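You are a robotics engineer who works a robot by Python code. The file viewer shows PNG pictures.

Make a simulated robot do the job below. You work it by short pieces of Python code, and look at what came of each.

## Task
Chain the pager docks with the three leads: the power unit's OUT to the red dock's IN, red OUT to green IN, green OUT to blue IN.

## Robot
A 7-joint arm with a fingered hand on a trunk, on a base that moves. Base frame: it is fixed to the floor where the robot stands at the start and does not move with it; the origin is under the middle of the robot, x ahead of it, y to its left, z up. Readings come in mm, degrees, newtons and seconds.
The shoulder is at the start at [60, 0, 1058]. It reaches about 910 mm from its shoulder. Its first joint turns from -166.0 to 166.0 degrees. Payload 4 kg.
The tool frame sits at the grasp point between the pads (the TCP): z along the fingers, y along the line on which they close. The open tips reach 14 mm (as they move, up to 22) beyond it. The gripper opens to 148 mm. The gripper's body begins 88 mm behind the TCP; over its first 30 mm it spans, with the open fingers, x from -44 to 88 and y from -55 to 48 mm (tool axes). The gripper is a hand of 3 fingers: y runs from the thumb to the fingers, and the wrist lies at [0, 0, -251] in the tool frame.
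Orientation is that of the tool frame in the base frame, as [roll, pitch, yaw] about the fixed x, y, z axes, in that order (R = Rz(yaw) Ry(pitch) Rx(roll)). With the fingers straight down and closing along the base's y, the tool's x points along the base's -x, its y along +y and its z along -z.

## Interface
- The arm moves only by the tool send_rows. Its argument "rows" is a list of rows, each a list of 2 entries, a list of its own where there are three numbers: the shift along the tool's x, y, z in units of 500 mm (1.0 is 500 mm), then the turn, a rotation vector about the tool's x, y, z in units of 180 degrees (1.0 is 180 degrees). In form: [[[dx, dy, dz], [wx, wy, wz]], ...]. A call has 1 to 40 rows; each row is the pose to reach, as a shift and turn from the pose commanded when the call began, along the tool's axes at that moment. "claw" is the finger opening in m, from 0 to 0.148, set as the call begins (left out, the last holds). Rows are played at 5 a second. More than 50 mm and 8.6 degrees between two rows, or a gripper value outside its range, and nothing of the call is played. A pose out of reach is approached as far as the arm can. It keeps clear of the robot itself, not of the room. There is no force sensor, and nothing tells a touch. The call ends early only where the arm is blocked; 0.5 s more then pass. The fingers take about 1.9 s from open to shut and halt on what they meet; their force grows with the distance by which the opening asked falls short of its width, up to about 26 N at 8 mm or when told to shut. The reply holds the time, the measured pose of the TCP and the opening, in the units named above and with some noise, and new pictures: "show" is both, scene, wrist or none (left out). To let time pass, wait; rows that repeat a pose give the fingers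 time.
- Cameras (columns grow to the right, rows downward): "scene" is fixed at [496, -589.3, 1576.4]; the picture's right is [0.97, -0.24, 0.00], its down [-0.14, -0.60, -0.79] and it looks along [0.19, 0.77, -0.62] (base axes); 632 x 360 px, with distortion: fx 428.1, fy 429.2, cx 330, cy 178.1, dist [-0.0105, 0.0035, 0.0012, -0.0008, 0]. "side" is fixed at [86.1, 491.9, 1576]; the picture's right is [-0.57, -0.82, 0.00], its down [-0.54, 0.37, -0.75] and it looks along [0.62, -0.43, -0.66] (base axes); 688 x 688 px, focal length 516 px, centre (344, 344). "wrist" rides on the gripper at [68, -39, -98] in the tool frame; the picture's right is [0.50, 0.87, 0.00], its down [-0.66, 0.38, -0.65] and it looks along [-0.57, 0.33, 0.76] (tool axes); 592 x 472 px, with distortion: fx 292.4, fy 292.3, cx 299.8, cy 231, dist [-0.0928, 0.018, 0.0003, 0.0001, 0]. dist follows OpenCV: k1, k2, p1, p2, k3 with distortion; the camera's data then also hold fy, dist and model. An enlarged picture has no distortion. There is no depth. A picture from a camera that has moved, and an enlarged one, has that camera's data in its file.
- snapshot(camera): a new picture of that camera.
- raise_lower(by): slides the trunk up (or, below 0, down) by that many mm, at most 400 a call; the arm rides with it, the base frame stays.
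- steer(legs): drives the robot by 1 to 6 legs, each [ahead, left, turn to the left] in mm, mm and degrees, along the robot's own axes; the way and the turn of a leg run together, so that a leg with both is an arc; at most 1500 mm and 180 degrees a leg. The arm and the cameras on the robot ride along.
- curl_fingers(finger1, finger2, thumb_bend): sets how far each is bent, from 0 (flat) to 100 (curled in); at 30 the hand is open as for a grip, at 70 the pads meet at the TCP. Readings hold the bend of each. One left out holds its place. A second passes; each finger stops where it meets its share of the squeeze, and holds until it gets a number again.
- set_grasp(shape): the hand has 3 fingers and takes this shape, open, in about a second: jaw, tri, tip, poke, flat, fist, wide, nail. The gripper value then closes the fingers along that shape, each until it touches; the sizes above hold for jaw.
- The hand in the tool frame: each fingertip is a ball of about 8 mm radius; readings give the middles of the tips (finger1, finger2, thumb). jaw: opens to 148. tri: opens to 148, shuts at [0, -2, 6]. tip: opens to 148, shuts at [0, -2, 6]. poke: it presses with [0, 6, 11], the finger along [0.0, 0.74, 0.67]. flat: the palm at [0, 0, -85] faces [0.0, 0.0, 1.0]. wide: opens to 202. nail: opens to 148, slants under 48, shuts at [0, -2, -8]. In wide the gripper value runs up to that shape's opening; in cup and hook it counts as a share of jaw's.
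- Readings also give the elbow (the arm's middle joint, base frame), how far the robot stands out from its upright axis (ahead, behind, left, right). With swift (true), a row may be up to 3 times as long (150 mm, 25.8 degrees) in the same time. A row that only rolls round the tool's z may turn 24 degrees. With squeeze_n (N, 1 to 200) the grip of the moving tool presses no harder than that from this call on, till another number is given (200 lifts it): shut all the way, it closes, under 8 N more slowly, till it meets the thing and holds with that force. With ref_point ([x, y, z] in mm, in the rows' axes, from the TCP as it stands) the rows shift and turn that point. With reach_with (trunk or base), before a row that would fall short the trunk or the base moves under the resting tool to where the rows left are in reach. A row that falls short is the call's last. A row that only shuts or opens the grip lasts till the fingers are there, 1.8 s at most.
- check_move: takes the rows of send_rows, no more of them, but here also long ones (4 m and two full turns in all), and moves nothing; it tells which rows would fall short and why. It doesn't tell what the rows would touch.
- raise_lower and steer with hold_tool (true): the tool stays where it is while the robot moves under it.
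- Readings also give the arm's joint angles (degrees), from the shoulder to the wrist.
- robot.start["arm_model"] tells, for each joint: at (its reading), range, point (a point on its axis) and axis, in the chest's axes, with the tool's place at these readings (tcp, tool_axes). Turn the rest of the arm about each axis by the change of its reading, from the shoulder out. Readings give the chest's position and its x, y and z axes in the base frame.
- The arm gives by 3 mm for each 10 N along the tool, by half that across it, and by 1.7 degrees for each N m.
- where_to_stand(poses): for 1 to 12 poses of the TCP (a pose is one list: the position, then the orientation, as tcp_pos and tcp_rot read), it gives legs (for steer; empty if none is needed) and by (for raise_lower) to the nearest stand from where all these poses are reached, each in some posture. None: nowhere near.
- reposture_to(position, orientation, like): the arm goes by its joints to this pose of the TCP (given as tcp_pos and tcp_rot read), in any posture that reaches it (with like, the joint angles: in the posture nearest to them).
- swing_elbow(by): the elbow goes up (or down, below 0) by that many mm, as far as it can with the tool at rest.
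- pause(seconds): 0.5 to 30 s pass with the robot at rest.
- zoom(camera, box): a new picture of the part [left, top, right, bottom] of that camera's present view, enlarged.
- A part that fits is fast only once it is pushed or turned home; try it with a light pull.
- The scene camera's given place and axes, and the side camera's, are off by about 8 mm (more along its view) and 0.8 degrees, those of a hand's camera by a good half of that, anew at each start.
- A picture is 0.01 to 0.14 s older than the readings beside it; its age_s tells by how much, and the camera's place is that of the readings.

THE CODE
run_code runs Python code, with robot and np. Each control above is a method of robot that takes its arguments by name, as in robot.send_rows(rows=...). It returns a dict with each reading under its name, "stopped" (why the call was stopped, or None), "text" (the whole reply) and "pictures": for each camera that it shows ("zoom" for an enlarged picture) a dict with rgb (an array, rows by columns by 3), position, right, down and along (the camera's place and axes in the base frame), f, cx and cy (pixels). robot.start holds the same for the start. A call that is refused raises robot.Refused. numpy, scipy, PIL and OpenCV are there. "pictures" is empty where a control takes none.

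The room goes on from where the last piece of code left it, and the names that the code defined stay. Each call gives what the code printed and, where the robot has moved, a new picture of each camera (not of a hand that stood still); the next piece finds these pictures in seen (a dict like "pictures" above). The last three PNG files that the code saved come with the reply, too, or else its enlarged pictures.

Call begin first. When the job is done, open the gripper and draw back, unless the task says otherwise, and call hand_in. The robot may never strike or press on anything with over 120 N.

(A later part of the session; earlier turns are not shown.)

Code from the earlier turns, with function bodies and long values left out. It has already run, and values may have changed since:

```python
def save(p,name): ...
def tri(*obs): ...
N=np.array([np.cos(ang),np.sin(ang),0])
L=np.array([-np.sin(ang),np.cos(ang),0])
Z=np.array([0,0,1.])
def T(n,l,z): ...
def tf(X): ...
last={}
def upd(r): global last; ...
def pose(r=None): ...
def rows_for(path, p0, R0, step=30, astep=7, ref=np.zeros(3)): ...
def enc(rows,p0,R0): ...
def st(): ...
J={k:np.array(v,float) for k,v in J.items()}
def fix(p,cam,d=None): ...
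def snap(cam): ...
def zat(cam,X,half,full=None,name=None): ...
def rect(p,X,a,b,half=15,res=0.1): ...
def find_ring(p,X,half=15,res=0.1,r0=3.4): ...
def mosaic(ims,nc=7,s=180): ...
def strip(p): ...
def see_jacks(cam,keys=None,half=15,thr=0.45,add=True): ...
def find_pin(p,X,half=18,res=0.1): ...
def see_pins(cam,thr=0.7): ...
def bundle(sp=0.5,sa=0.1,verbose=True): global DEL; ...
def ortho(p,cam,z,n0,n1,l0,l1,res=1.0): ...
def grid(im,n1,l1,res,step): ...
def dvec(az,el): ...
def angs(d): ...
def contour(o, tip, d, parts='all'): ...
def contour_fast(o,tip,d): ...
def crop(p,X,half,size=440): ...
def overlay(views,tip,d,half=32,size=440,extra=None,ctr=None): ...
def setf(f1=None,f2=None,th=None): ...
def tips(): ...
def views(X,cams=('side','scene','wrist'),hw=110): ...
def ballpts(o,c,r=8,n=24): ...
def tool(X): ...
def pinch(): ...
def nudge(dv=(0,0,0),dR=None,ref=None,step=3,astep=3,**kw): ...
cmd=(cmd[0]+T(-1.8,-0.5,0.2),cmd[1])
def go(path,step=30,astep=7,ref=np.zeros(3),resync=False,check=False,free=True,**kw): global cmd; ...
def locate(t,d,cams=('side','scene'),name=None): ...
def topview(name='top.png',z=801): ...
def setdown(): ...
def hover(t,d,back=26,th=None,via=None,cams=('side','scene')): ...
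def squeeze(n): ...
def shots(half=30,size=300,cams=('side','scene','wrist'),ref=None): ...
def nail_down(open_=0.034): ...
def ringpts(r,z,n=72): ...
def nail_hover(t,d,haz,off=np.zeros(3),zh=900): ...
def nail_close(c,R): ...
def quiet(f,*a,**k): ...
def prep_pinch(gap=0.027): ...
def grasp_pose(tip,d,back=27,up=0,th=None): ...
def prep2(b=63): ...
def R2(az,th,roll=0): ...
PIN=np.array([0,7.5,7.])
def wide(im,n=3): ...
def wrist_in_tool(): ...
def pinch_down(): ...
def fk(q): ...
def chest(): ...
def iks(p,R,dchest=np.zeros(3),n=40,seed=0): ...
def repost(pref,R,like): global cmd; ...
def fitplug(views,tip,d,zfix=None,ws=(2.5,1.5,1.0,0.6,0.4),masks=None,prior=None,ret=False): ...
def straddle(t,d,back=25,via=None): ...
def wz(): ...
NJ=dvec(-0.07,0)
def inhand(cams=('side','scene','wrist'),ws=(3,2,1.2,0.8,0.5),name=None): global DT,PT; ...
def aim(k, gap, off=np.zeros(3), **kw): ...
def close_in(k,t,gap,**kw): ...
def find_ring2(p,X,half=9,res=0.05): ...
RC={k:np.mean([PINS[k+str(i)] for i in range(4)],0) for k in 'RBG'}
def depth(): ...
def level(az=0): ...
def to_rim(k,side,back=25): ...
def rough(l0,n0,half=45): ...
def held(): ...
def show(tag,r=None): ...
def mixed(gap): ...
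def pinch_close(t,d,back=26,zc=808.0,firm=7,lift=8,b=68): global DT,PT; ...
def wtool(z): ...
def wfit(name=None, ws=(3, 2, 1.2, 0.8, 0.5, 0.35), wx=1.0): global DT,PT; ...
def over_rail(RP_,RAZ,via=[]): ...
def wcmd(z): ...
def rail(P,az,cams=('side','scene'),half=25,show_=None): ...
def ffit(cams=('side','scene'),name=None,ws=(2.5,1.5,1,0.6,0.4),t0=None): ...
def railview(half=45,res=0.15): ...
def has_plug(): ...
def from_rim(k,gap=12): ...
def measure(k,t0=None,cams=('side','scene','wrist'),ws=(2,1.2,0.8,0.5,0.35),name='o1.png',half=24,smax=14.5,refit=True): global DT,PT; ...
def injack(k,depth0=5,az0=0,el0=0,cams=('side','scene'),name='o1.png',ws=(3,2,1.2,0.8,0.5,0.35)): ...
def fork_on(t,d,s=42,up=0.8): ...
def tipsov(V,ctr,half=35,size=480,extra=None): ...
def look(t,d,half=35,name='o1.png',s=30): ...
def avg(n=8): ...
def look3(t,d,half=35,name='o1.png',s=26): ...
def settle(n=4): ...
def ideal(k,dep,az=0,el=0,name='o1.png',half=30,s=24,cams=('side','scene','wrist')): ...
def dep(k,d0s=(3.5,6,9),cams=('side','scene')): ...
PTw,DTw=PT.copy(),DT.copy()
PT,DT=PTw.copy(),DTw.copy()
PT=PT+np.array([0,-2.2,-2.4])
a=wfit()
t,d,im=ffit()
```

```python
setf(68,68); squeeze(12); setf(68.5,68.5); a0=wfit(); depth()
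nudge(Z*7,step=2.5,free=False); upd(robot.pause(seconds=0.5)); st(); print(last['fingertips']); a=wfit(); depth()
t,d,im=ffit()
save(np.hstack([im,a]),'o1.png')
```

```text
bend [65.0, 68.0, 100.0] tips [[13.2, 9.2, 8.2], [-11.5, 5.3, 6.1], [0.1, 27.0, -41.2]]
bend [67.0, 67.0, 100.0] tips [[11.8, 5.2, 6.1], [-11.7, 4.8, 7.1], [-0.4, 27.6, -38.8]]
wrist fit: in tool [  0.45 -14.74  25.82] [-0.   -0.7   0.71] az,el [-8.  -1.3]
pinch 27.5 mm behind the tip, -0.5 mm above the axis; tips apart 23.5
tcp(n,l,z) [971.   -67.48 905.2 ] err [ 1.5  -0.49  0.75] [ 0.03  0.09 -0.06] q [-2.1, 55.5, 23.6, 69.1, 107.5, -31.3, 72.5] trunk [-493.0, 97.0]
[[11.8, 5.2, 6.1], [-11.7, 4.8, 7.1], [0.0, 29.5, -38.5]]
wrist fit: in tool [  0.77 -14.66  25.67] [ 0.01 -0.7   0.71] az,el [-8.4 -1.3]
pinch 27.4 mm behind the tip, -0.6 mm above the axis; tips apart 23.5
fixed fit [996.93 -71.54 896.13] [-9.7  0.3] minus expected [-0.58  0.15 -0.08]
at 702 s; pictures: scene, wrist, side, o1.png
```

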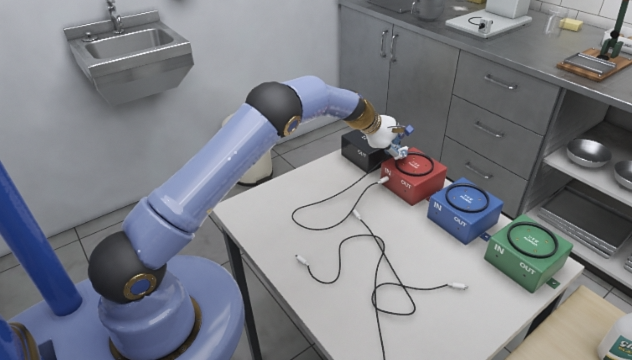

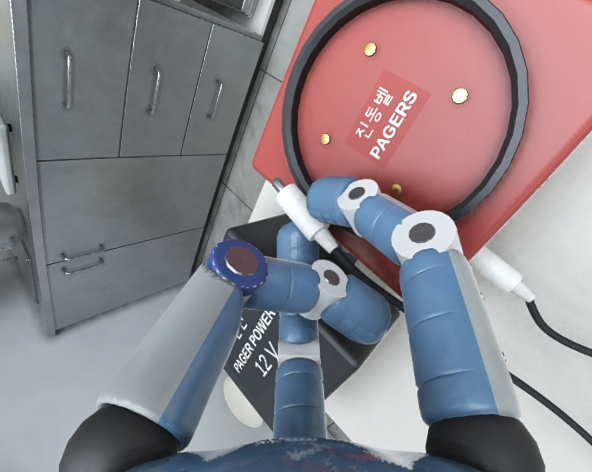

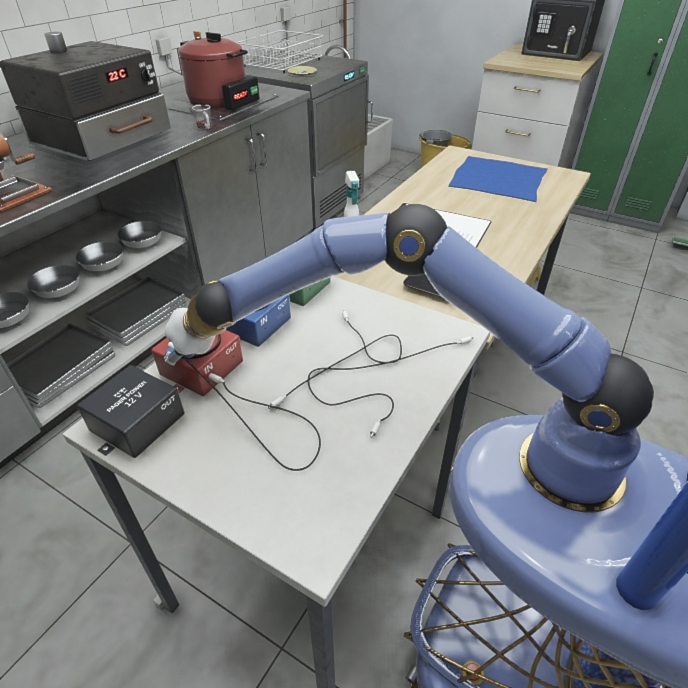

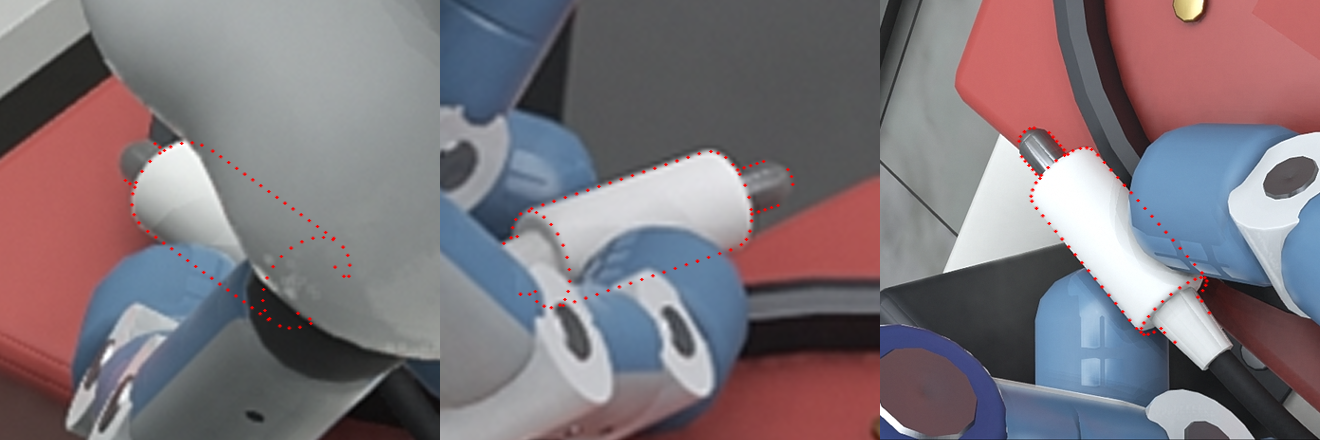

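```python
if from_rim('Po'):
    t,d,V=measure('Po'); depth()
```

```text
every row is in reach
fingertips at the last pose, as now bent (base frame): [[786.0, 367.0, 837.0], [776.0, 389.0, 837.0], [736.0, 357.0, 852.0]]
tcp(n,l,z) [865.73  27.01 845.4 ] err [-0.09 -0.21  0.67] [ 0.16  0.08 -0.04] q [-15.5, 49.2, 14.2, 93.6, 73.6, -25.4, 117.9] trunk [-493.0, 97.0]
wrist ring 4.0 [-0.86  1.05  0.05]; 
tip - jack (n,l,z) [-12.87   0.02  -0.6 ] az,el [-1.2  0.2] in tool [  0.5  -13.1   26.19] wrist alone [  0.87 -14.47  26.18] [ 0.02 -0.7   0.71]
pinch 27.6 mm behind the tip, -0.1 mm above the axis; tips apart 23.5
at 712 s; pictures: scene, wrist, side, o1.png
```

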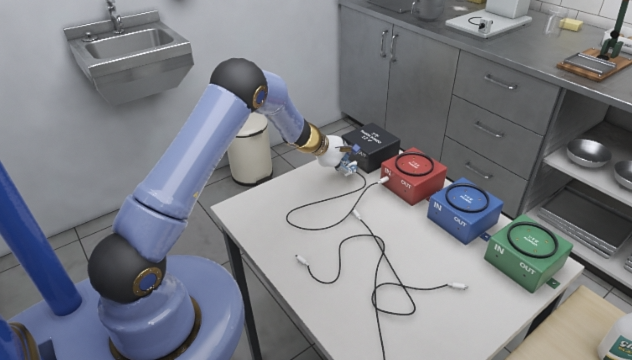

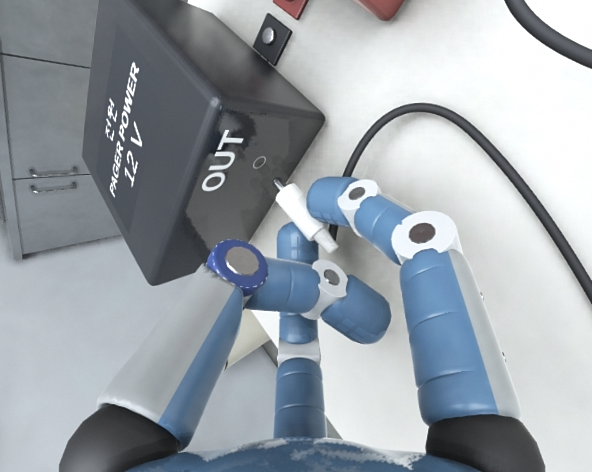

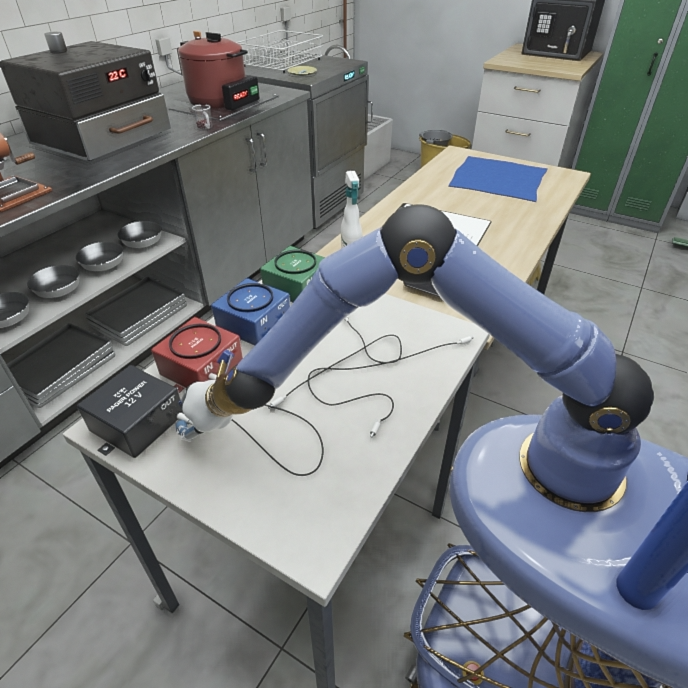

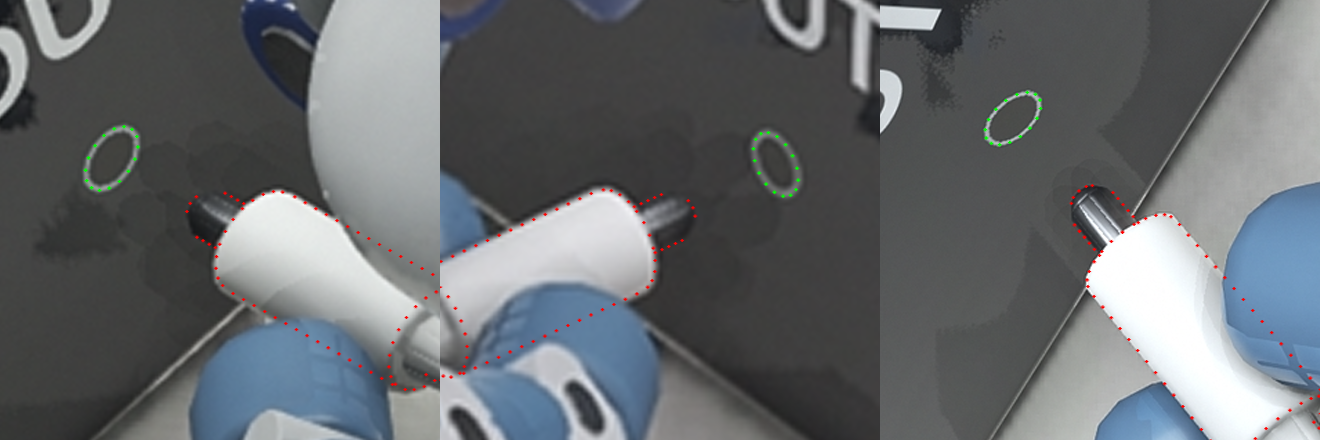

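```python
R=cmd[1]; p=cmd[0]+cmd[1]@PT
corr=-(t-J['Po']+NJ*12)
go([(p-N*120+Z*15,R),(p-N*120-Z*15,R),(p-N*30-Z*5,R),(p+corr,R)],ref=PT,step=10); upd(robot.pause(seconds=0.5)); st()
t,d,V=measure('Po',name=None)
nudge(J['Po']-NJ*3-t,step=3,free=False); upd(robot.pause(seconds=0.5)); st()
t,d,V=measure('Po'); depth()
```

```text
tcp(n,l,z) [866.49  27.98 844.6 ] err [-0.14  0.6  -0.55] [-0.16  0.02  0.04] q [-15.5, 49.4, 14.3, 93.2, 74.6, -25.5, 116.5] trunk [-493.0, 97.0]
wrist ring 5.6 [0.26 0.08 0.25]; 
tip - jack (n,l,z) [-11.45   0.12  -0.59] az,el [-1.2 -0.1] in tool [  1.36 -14.13  26.07] wrist alone [  0.87 -14.34  26.3 ] [ 0.02 -0.7   0.71]
tcp(n,l,z) [876.66  25.98 846.8 ] err [ 1.57 -1.29  1.06] [-0.16  0.02  0.04] q [-15.3, 50.2, 14.1, 91.2, 76.7, -24.8, 113.8] trunk [-493.0, 97.0]
wrist ring 2.4 [-0.82  0.84  0.01]; 
tip - jack (n,l,z) [-2.88 -0.67  0.19] az,el [-0.9 -0.7] in tool [  0.15 -12.01  25.95] wrist alone [  0.99 -14.4   26.  ] [ 0.02 -0.7   0.72]
pinch 27.4 mm behind the tip, -0.4 mm above the axis; tips apart 23.5
at 720 s; pictures: scene, wrist, side, o1.png
```

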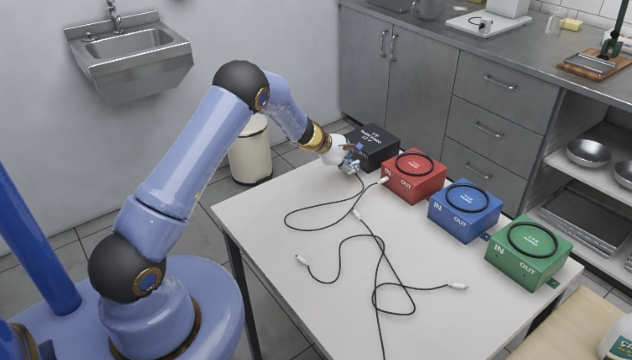

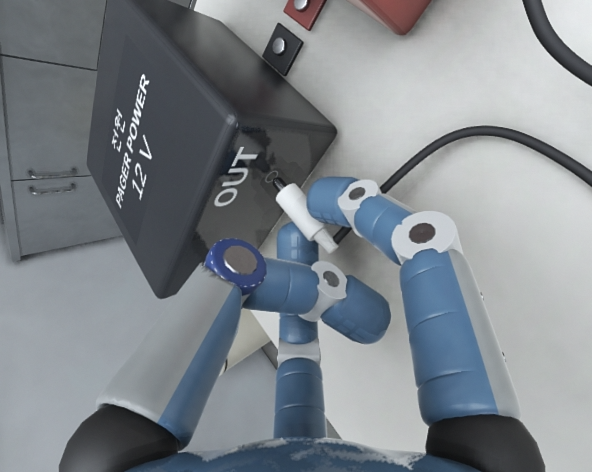

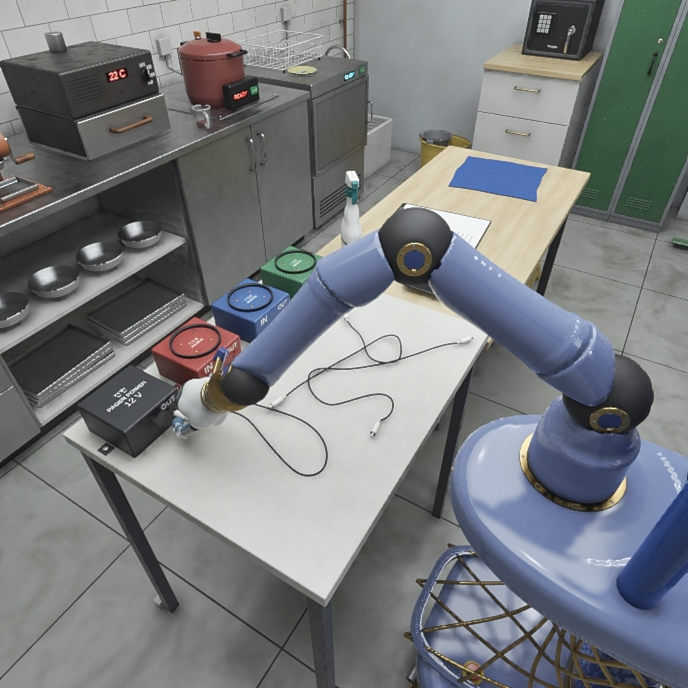

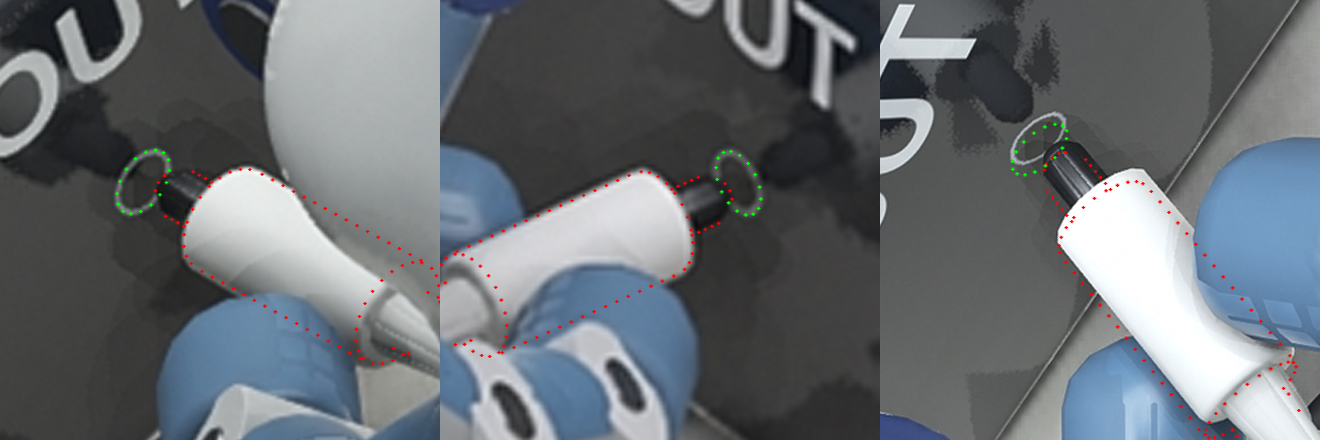

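```python
nudge(L*0.6-Z*0.1+NJ*1.5,step=1.5,free=False); upd(robot.pause(seconds=0.5))
t,d,V=measure('Po',cams=('side','scene'),name=None,t0=J['Po']-NJ*1.4); e=t-J['Po']; e-=NJ*(e@NJ)
nudge(-e*0.7+NJ*3.5,step=1.2,free=False); upd(robot.pause(seconds=0.5)); st()
t,d,V=measure('Po',cams=('side','scene'),name=None,t0=J['Po']+NJ*2); depth()
im=ideal('Po',(t-J['Po'])@NJ)
```

```text
tip - jack (n,l,z) [-2.14  0.19 -0.04] az,el [-1.  -0.4] in tool [  0.05 -12.39  27.02] wrist alone [  0.97 -14.42  26.  ] [ 0.02 -0.7   0.72]
tcp(n,l,z) [879.52  27.99 845.2 ] err [-0.56  0.25 -0.48] [-0.06  0.02 -0.06] q [-15.3, 50.7, 14.0, 90.0, 78.1, -24.6, 112.2] trunk [-493.0, 97.0]

tip - jack (n,l,z) [1.   0.07 0.02] az,el [-1.6 -0.1] in tool [  1.38 -13.74  25.66] wrist alone [  0.82 -13.83  26.3 ] [ 0.03 -0.7   0.71]
pinch 28.4 mm behind the tip, -0.6 mm above the axis; tips apart 24.7
at 723 s; pictures: scene, wrist, side, o1.png
```

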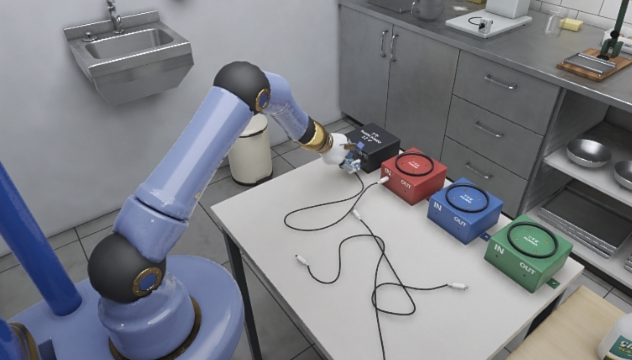

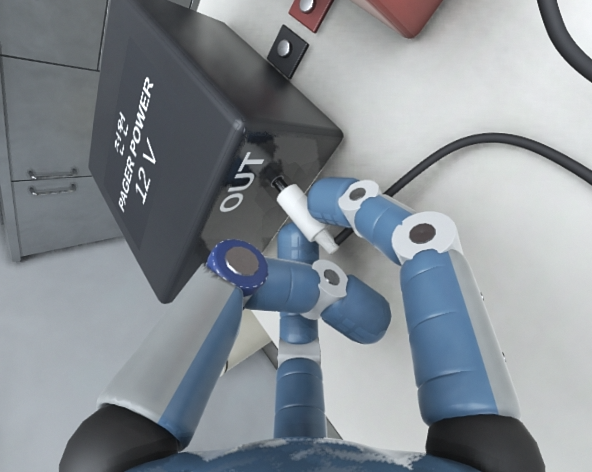

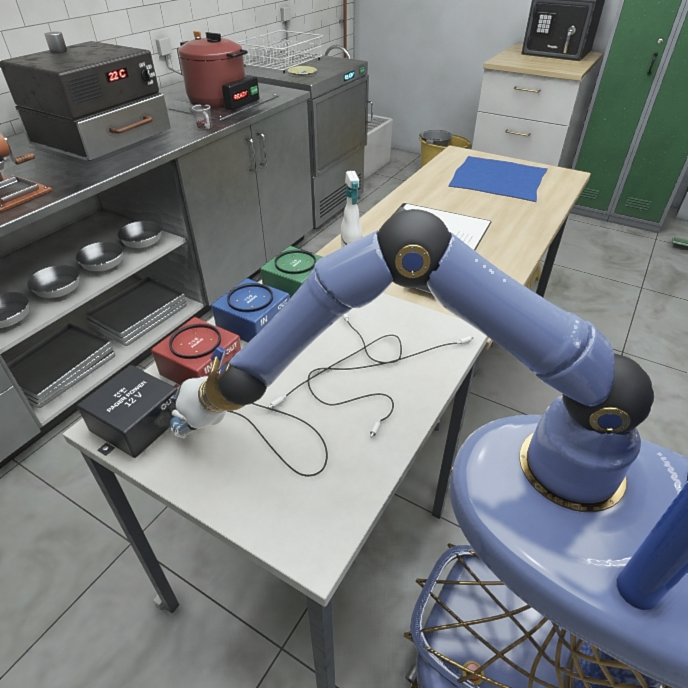

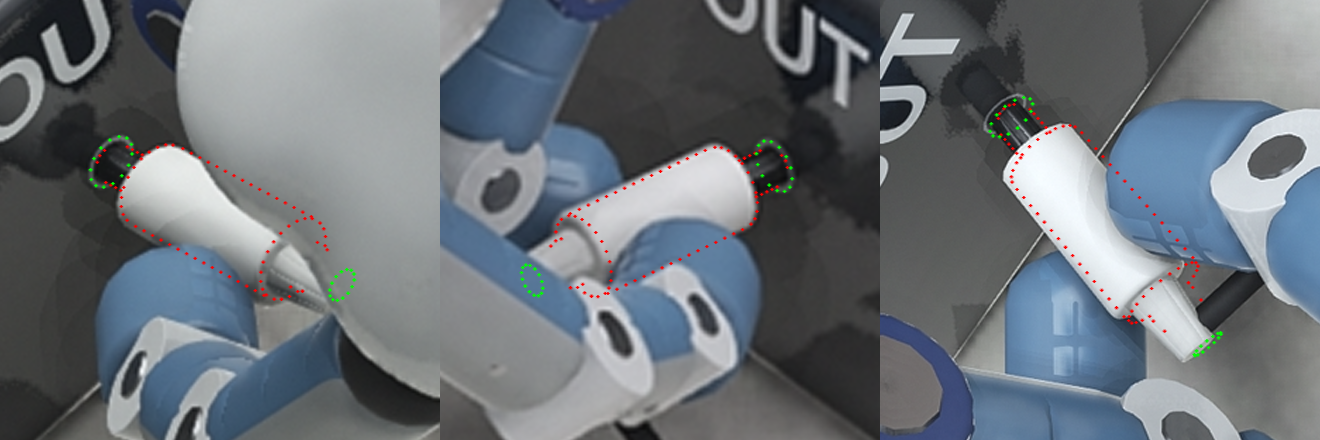

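```python
ims=[]
for dv in (NJ*3-L*0.6,NJ*2-Z*0.3):
    nudge(dv,step=1.2,free=False); st()
    t,d,im=injack('Po',(t-J['Po'])@NJ+1.5,*angs(d),name=None); wfit(); depth()
    ims.append(ideal('Po',(t-J['Po'])@NJ,name=None))
save(np.vstack(ims),'o1.png')
```

```text
tcp(n,l,z) [882.06  26.31 846.5 ] err [-1.03 -0.82  0.82] [-0.06  0.02  0.04] q [-15.2, 50.9, 14.0, 89.3, 79.0, -24.4, 111.0] trunk [-493.0, 97.0]
Po depth 2.12 az,el [-2.1  1.4] axis at the face [0.   0.07 0.1 ]
wrist fit: in tool [  0.32 -11.76  24.86] [-0.   -0.68  0.73] az,el [ 0.3 -1.7]
pinch 25.7 mm behind the tip, -1.1 mm above the axis; tips apart 24.6
tcp(n,l,z) [884.5   26.87 846.1 ] err [-0.59 -0.26  0.72] [ 0.04  0.02 -0.06] q [-15.2, 51.2, 14.0, 88.9, 79.3, -24.4, 110.6] trunk [-493.0, 97.0]
Po depth 3.20 az,el [-2.9  2.6] axis at the face [-0.   -0.02  0.07]
wrist fit: in tool [  0.17 -12.33  24.95] [ 0.02 -0.71  0.71] az,el [-0.9  0.2]
pinch 26.6 mm behind the tip, 0.2 mm above the axis; tips apart 22.8
at 725 s; pictures: scene, wrist, side, o1.png
```

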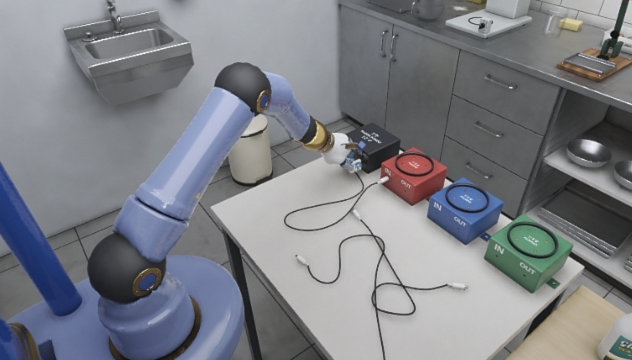

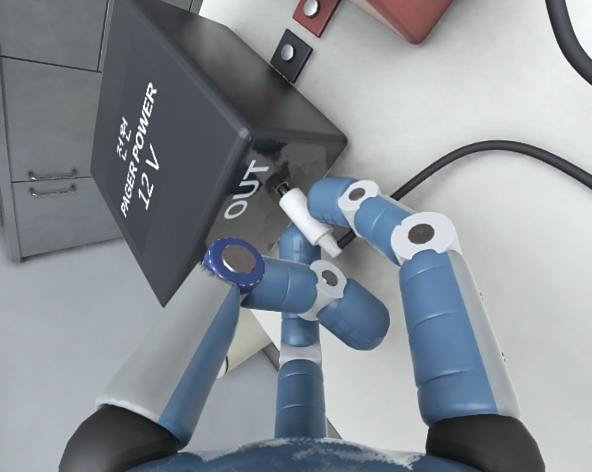

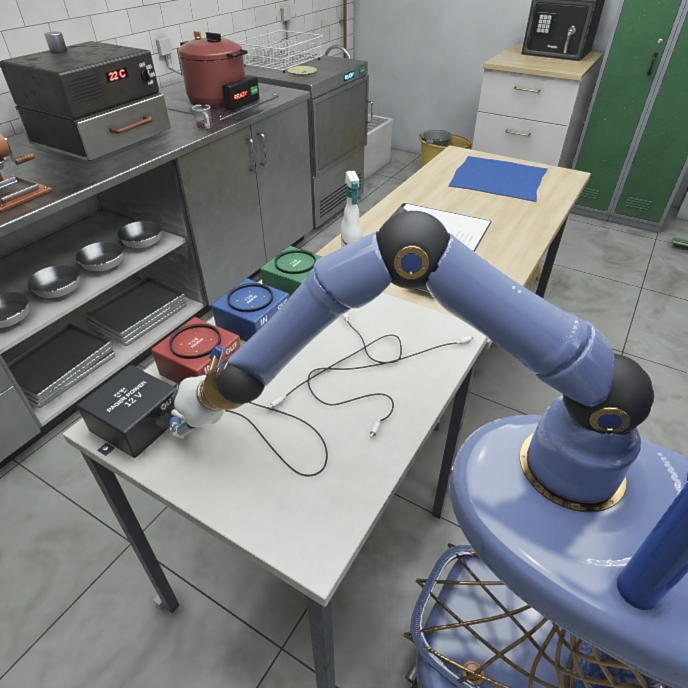

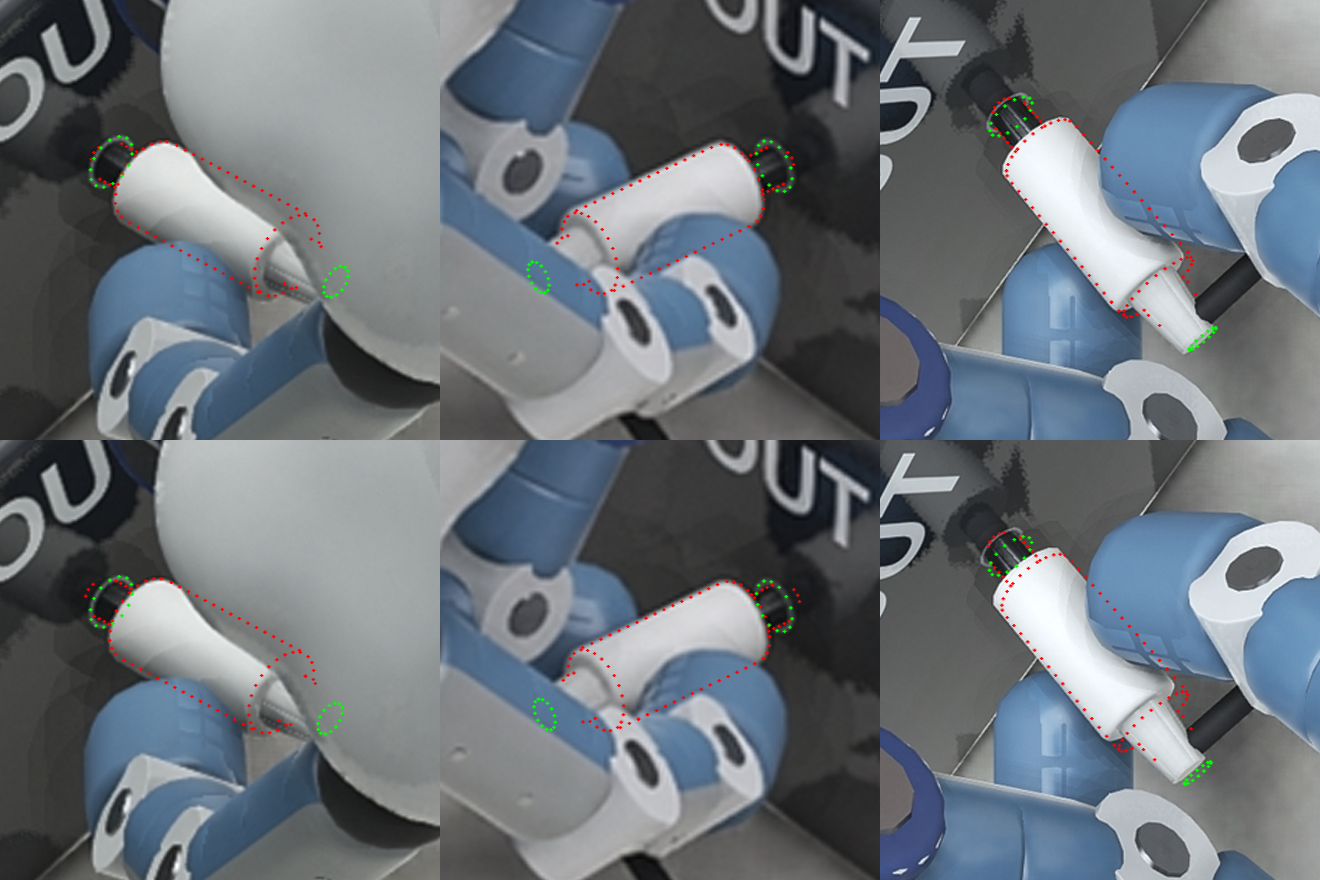

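```python
def offs():
    c=np.mean(last['fingertips'][:2],0); v=c-PT; s=-(v@DT); w=v+s*DT; up=np.cross([1,0,0],DT); up*=np.sign(-up[2]); return s,w@up
def straighten(d,arm,g=0.8):
    return g*arm*(d-NJ*(d@NJ))
nudge(straighten(d,23),step=1.2,free=False,squeeze_n=20); setf(69.2,69.2)
t,d,im=injack('Po',3.2,0,0,name=None); wfit(); depth()
ims=[]
for i in range(2):
    nudge(NJ*2+straighten(d,22,0.6),step=1.2,free=False); st()
    t,d,im=injack('Po',(t-J['Po'])@NJ+1.0,*angs(d),name=None); wfit(); depth()
    ims.append(ideal('Po',(t-J['Po'])@NJ,name=None))
    if abs(offs()[1])>2.2: break
save(np.vstack(ims),'o1.png')
```

```text
bend [67.0, 66.0, 100.0] tips [[10.7, 6.5, 8.8], [-12.0, 6.9, 7.7], [-0.1, 28.0, -39.0]]
Po depth 4.14 az,el [-4.9  7.1] axis at the face [-0.   -0.16  0.12]
wrist fit: in tool [ -0.58 -11.9   26.73] [ 0.01 -0.74  0.67] az,el [-0.3  3.2]
pinch 26.2 mm behind the tip, 1.3 mm above the axis; tips apart 22.7
tcp(n,l,z) [886.06  25.95 848.6 ] err [-1.02  0.83  0.76] [0.03 0.22 0.04] q [-14.9, 50.9, 14.0, 88.7, 80.3, -24.1, 109.4] trunk [-493.0, 97.0]
Po depth 3.63 az,el [-6.3 10.6] axis at the face [-0.   -2.04  2.86]
wrist fit: in tool [ -1.57 -10.13  27.43] [-0.03 -0.69  0.72] az,el [ 2.2 -1. ]
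pinch 26.5 mm behind the tip, 1.9 mm above the axis; tips apart 22.5
tcp(n,l,z) [888.88  22.94 849.9 ] err [-0.2  -0.77 -0.37] [-0.06 -0.08  0.04] q [-14.7, 50.9, 14.0, 88.2, 81.1, -23.9, 108.3] trunk [-493.0, 97.0]
Po depth 6.65 az,el [-8.2  8. ] axis at the face [0.   0.04 0.02]
wrist fit: in tool [-2.89 -3.81 22.68] [-0.28 -0.36  0.89] az,el [ 17.7 -21.4]
pinch 17.4 mm behind the tip, -1.5 mm above the axis; tips apart 23.5
at 728 s; pictures: scene, wrist, side, o1.png
```

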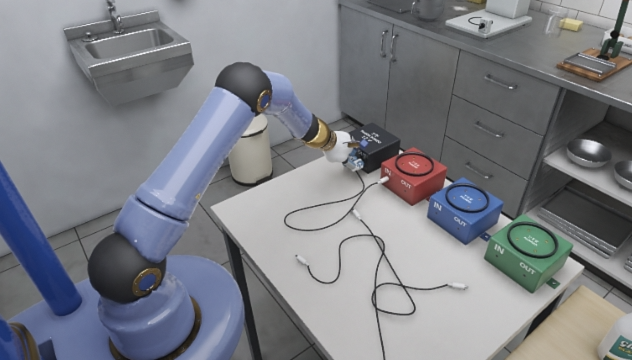

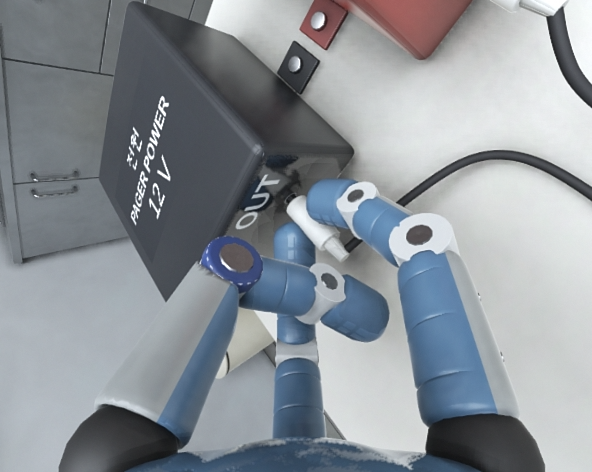

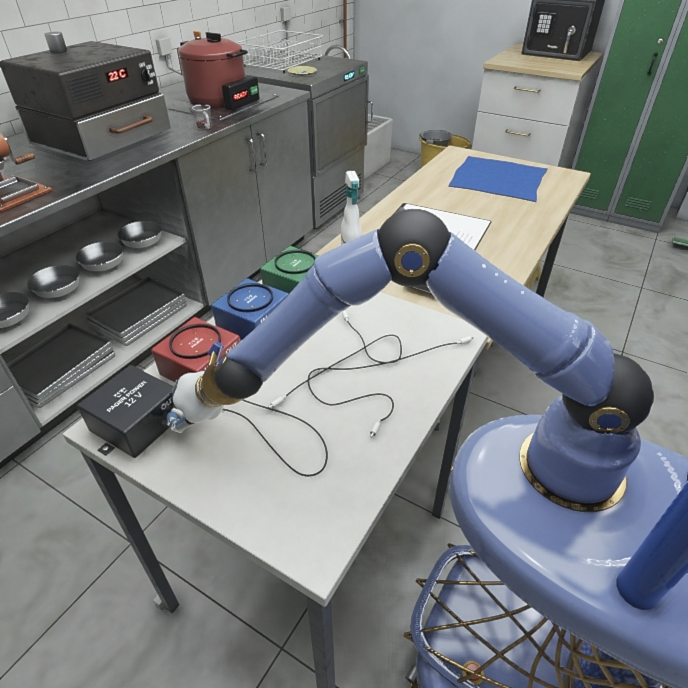

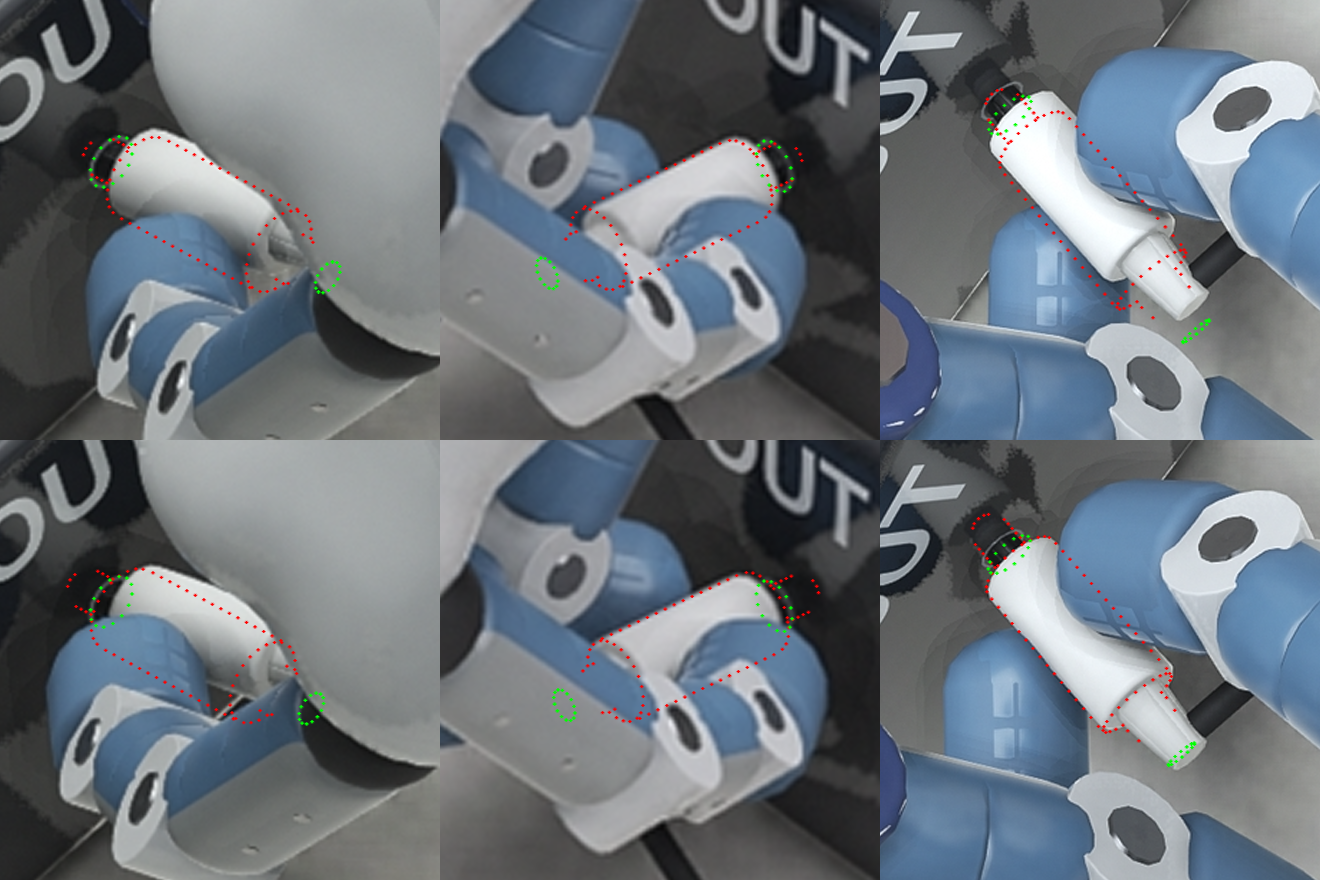

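```python
c=tf(cmd[0]); print(c)
go([(T(c[0]-0.5,26.8,846.2),cmd[1])],step=1.2,free=False); st(); print(last['bend'],last['fingertips'])
im=ideal('Po',4.2)
```

```text
[889.08  23.71 850.27]
tcp(n,l,z) [889.49  28.25 848.1 ] err [0.91 1.45 1.9 ] [-0.06 -0.08  0.04] q [-15.1, 51.5, 14.0, 87.9, 80.2, -24.2, 109.4] trunk [-493.0, 97.0]
[67.0, 68.0, 100.0] [[11.3, 6.6, 8.0], [-10.2, 4.6, 7.0], [0.4, 28.0, -41.4]]
at 730 s; pictures: scene, wrist, side, o1.png
```

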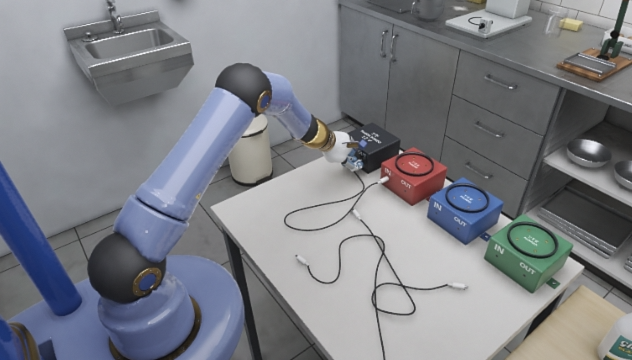

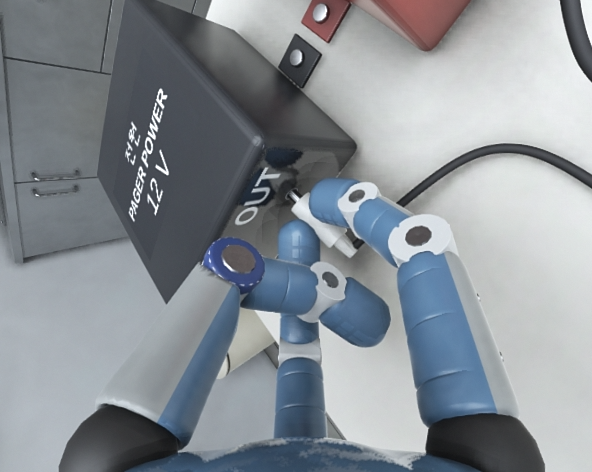

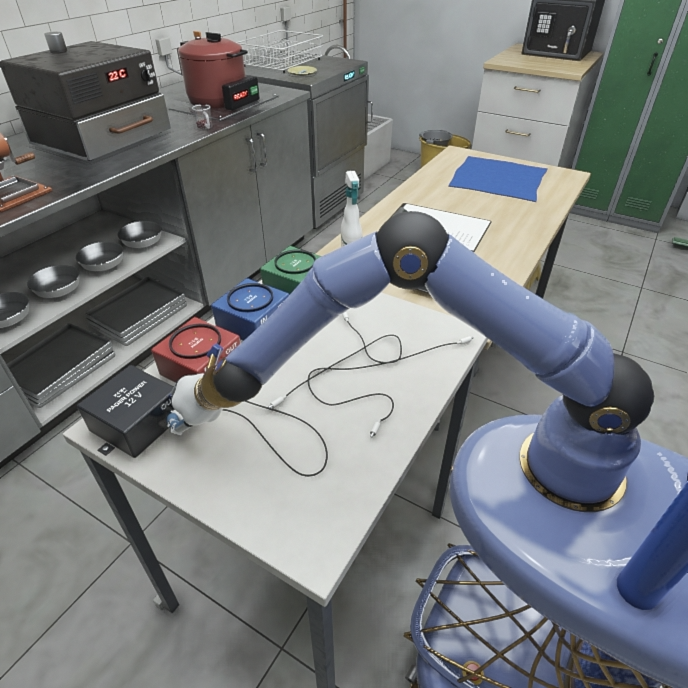

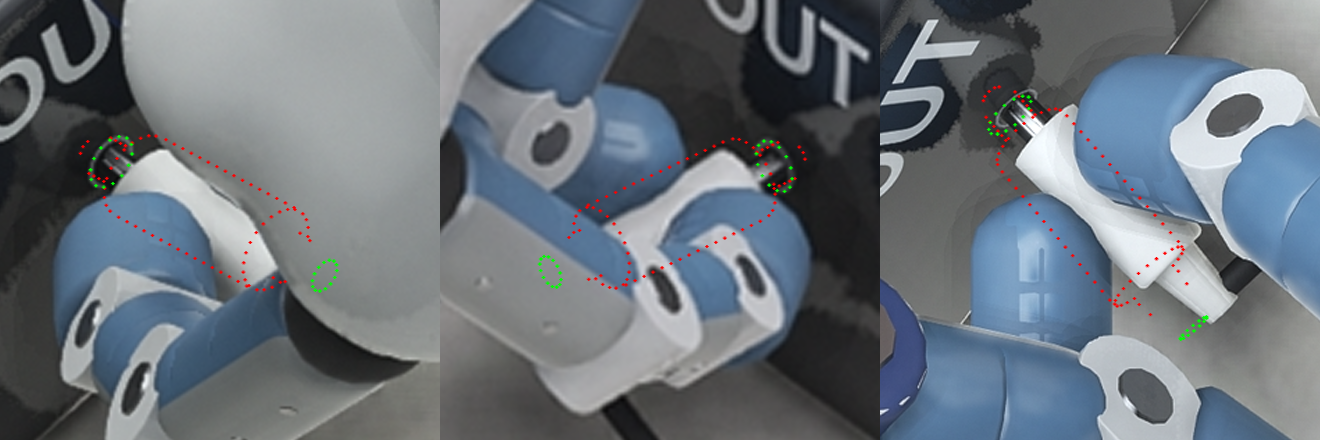

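```python
squeeze(7); setf(68,68)
p,R=pose(); d=dvec(0,15); t=J['Po']+d*1.8; PT=(t-p)@R; DT=d@R
a=wfit(); depth()
t,d,im=injack('Po',1.8,0,15,name=None)
save(np.hstack([im,a]),'o1.png')
```

```text
bend [67.0, 68.0, 100.0] tips [[11.0, 8.7, 5.9], [-11.7, 3.9, 5.2], [0.2, 25.9, -42.2]]
wrist fit: in tool [-0.64 -8.79 23.85] [ 0.06 -0.83  0.56] az,el [-3.4 11.3]
pinch 22.7 mm behind the tip, 6.8 mm above the axis; tips apart 22.7
Po depth 3.63 az,el [-5.9 15.4] axis at the face [-0.   -0.12  0.02]
at 732 s; pictures: scene, wrist, side, o1.png
```

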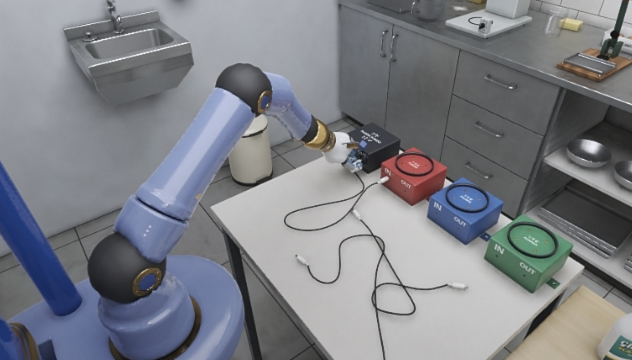

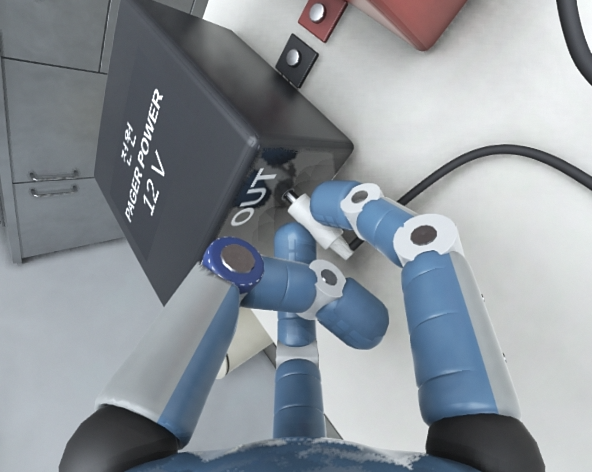

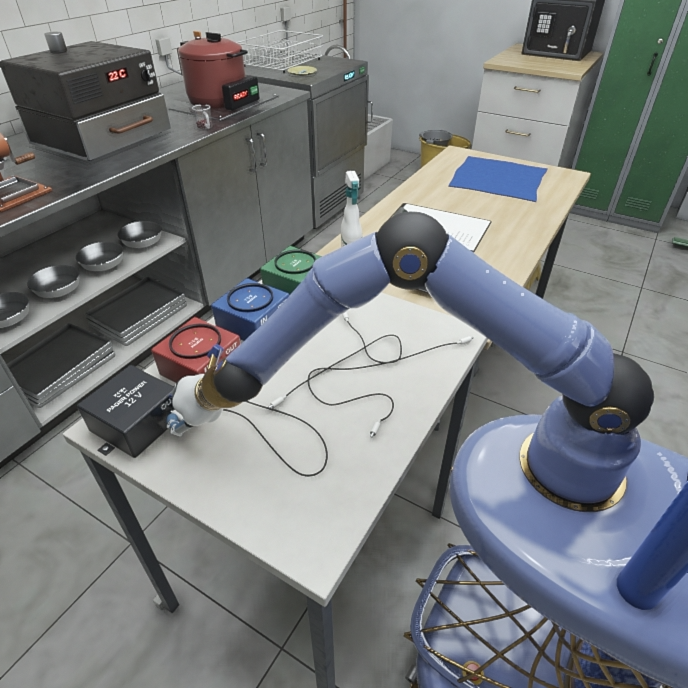

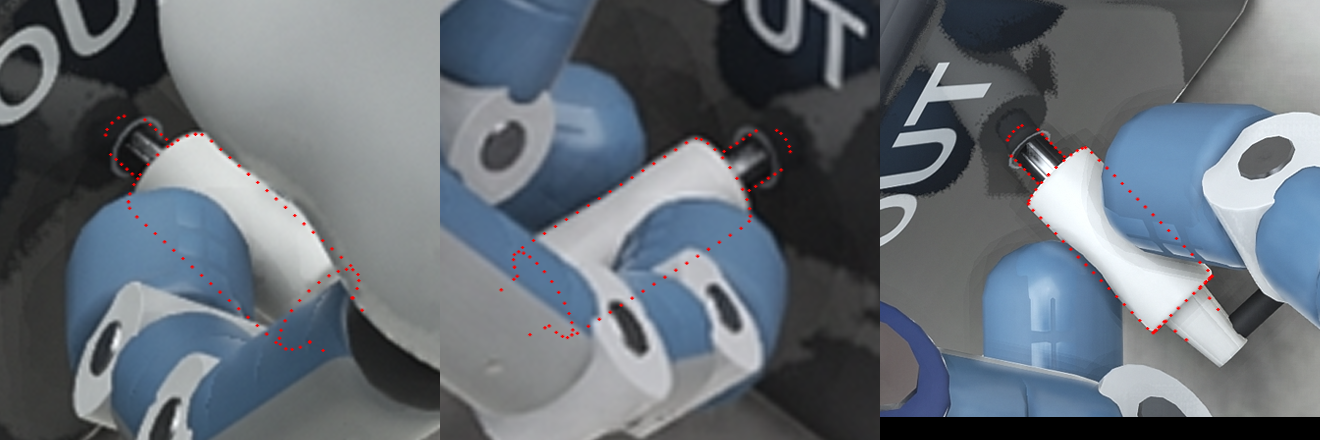

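```python
nudge(Z*4.0+NJ*0.7-L*1.2,step=1.2,free=False); st(); print(last['bend'],last['fingertips'])
p,R=pose(); d=dvec(0,3); t=J['Po']+d*3.2; PT=(t-p)@R; DT=d@R
a=wfit(); depth()
im=ideal('Po',3.3,name=None)
save(np.hstack([im,a]),'o1.png')
```

```text
tcp(n,l,z) [889.59  26.02 850.4 ] err [0.31 0.42 0.2 ] [-0.06  0.02  0.04] q [-15.0, 51.2, 14.1, 87.9, 81.1, -24.2, 108.4] trunk [-493.0, 97.0]
[67.0, 67.0, 100.0] [[10.1, 8.7, 7.6], [-12.5, 5.4, 6.1], [0.2, 25.9, -42.2]]
wrist fit: in tool [-1.17 -6.18 25.44] [ 0.05 -0.81  0.58] az,el [-2.7  9.7]
pinch 21.5 mm behind the tip, 7.5 mm above the axis; tips apart 22.6
at 733 s; pictures: scene, wrist, side, o1.png
```

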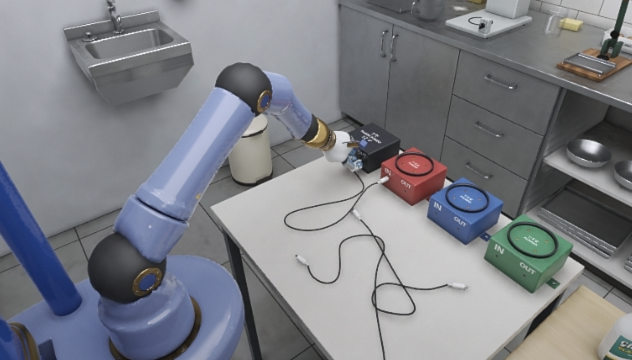

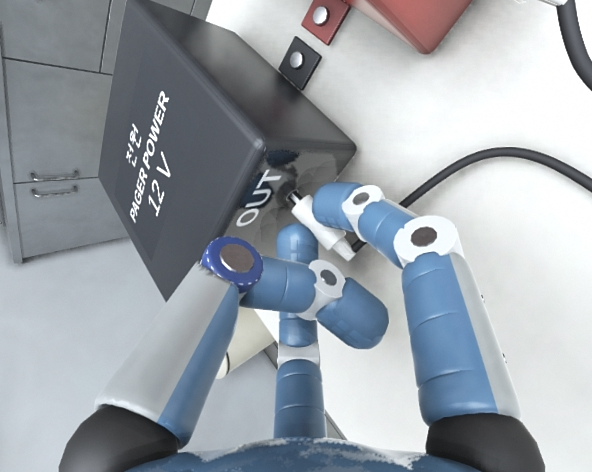

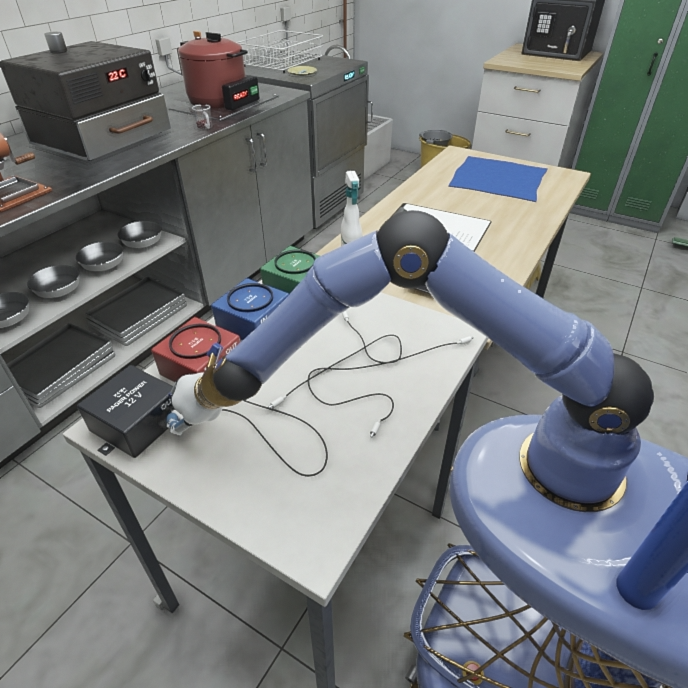

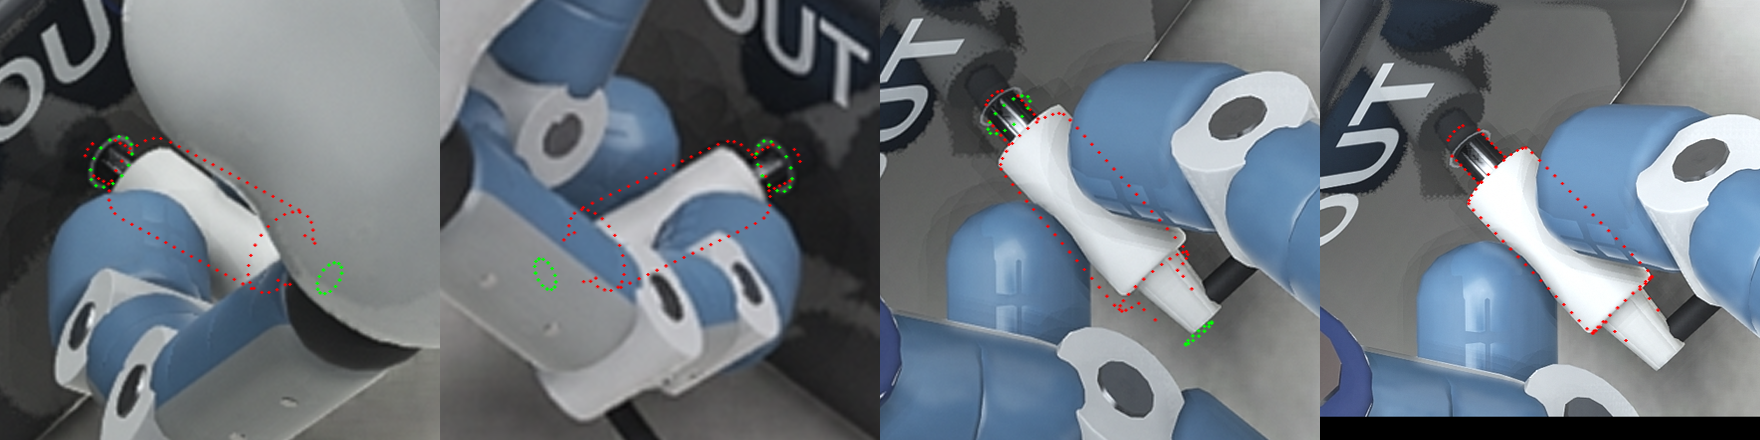

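```python
setf(66,66); setf(62,62); settle()
t,d,im=injack('Po',2.8,-3,11,name=None)
im2=ideal('Po',(t-J['Po'])@NJ,*angs(d))
```

```text
bend [67.0, 66.0, 100.0] tips [[9.9, 10.1, 7.6], [-14.4, 5.8, 5.9], [-0.2, 26.3, -43.2]]
bend [63.0, 62.0, 100.0] tips [[17.3, 11.1, 5.9], [-20.2, 11.5, 5.9], [-0.3, 27.6, -41.2]]
bend [62.0, 62.0, 100.0] [[20.5, 11.9, 6.0], [-20.2, 11.5, 5.9], [0.4, 28.0, -37.9]]
Po depth 3.24 az,el [-4.8  8.8] axis at the face [0.   0.   0.02]
at 737 s; pictures: scene, wrist, side, o1.png
```

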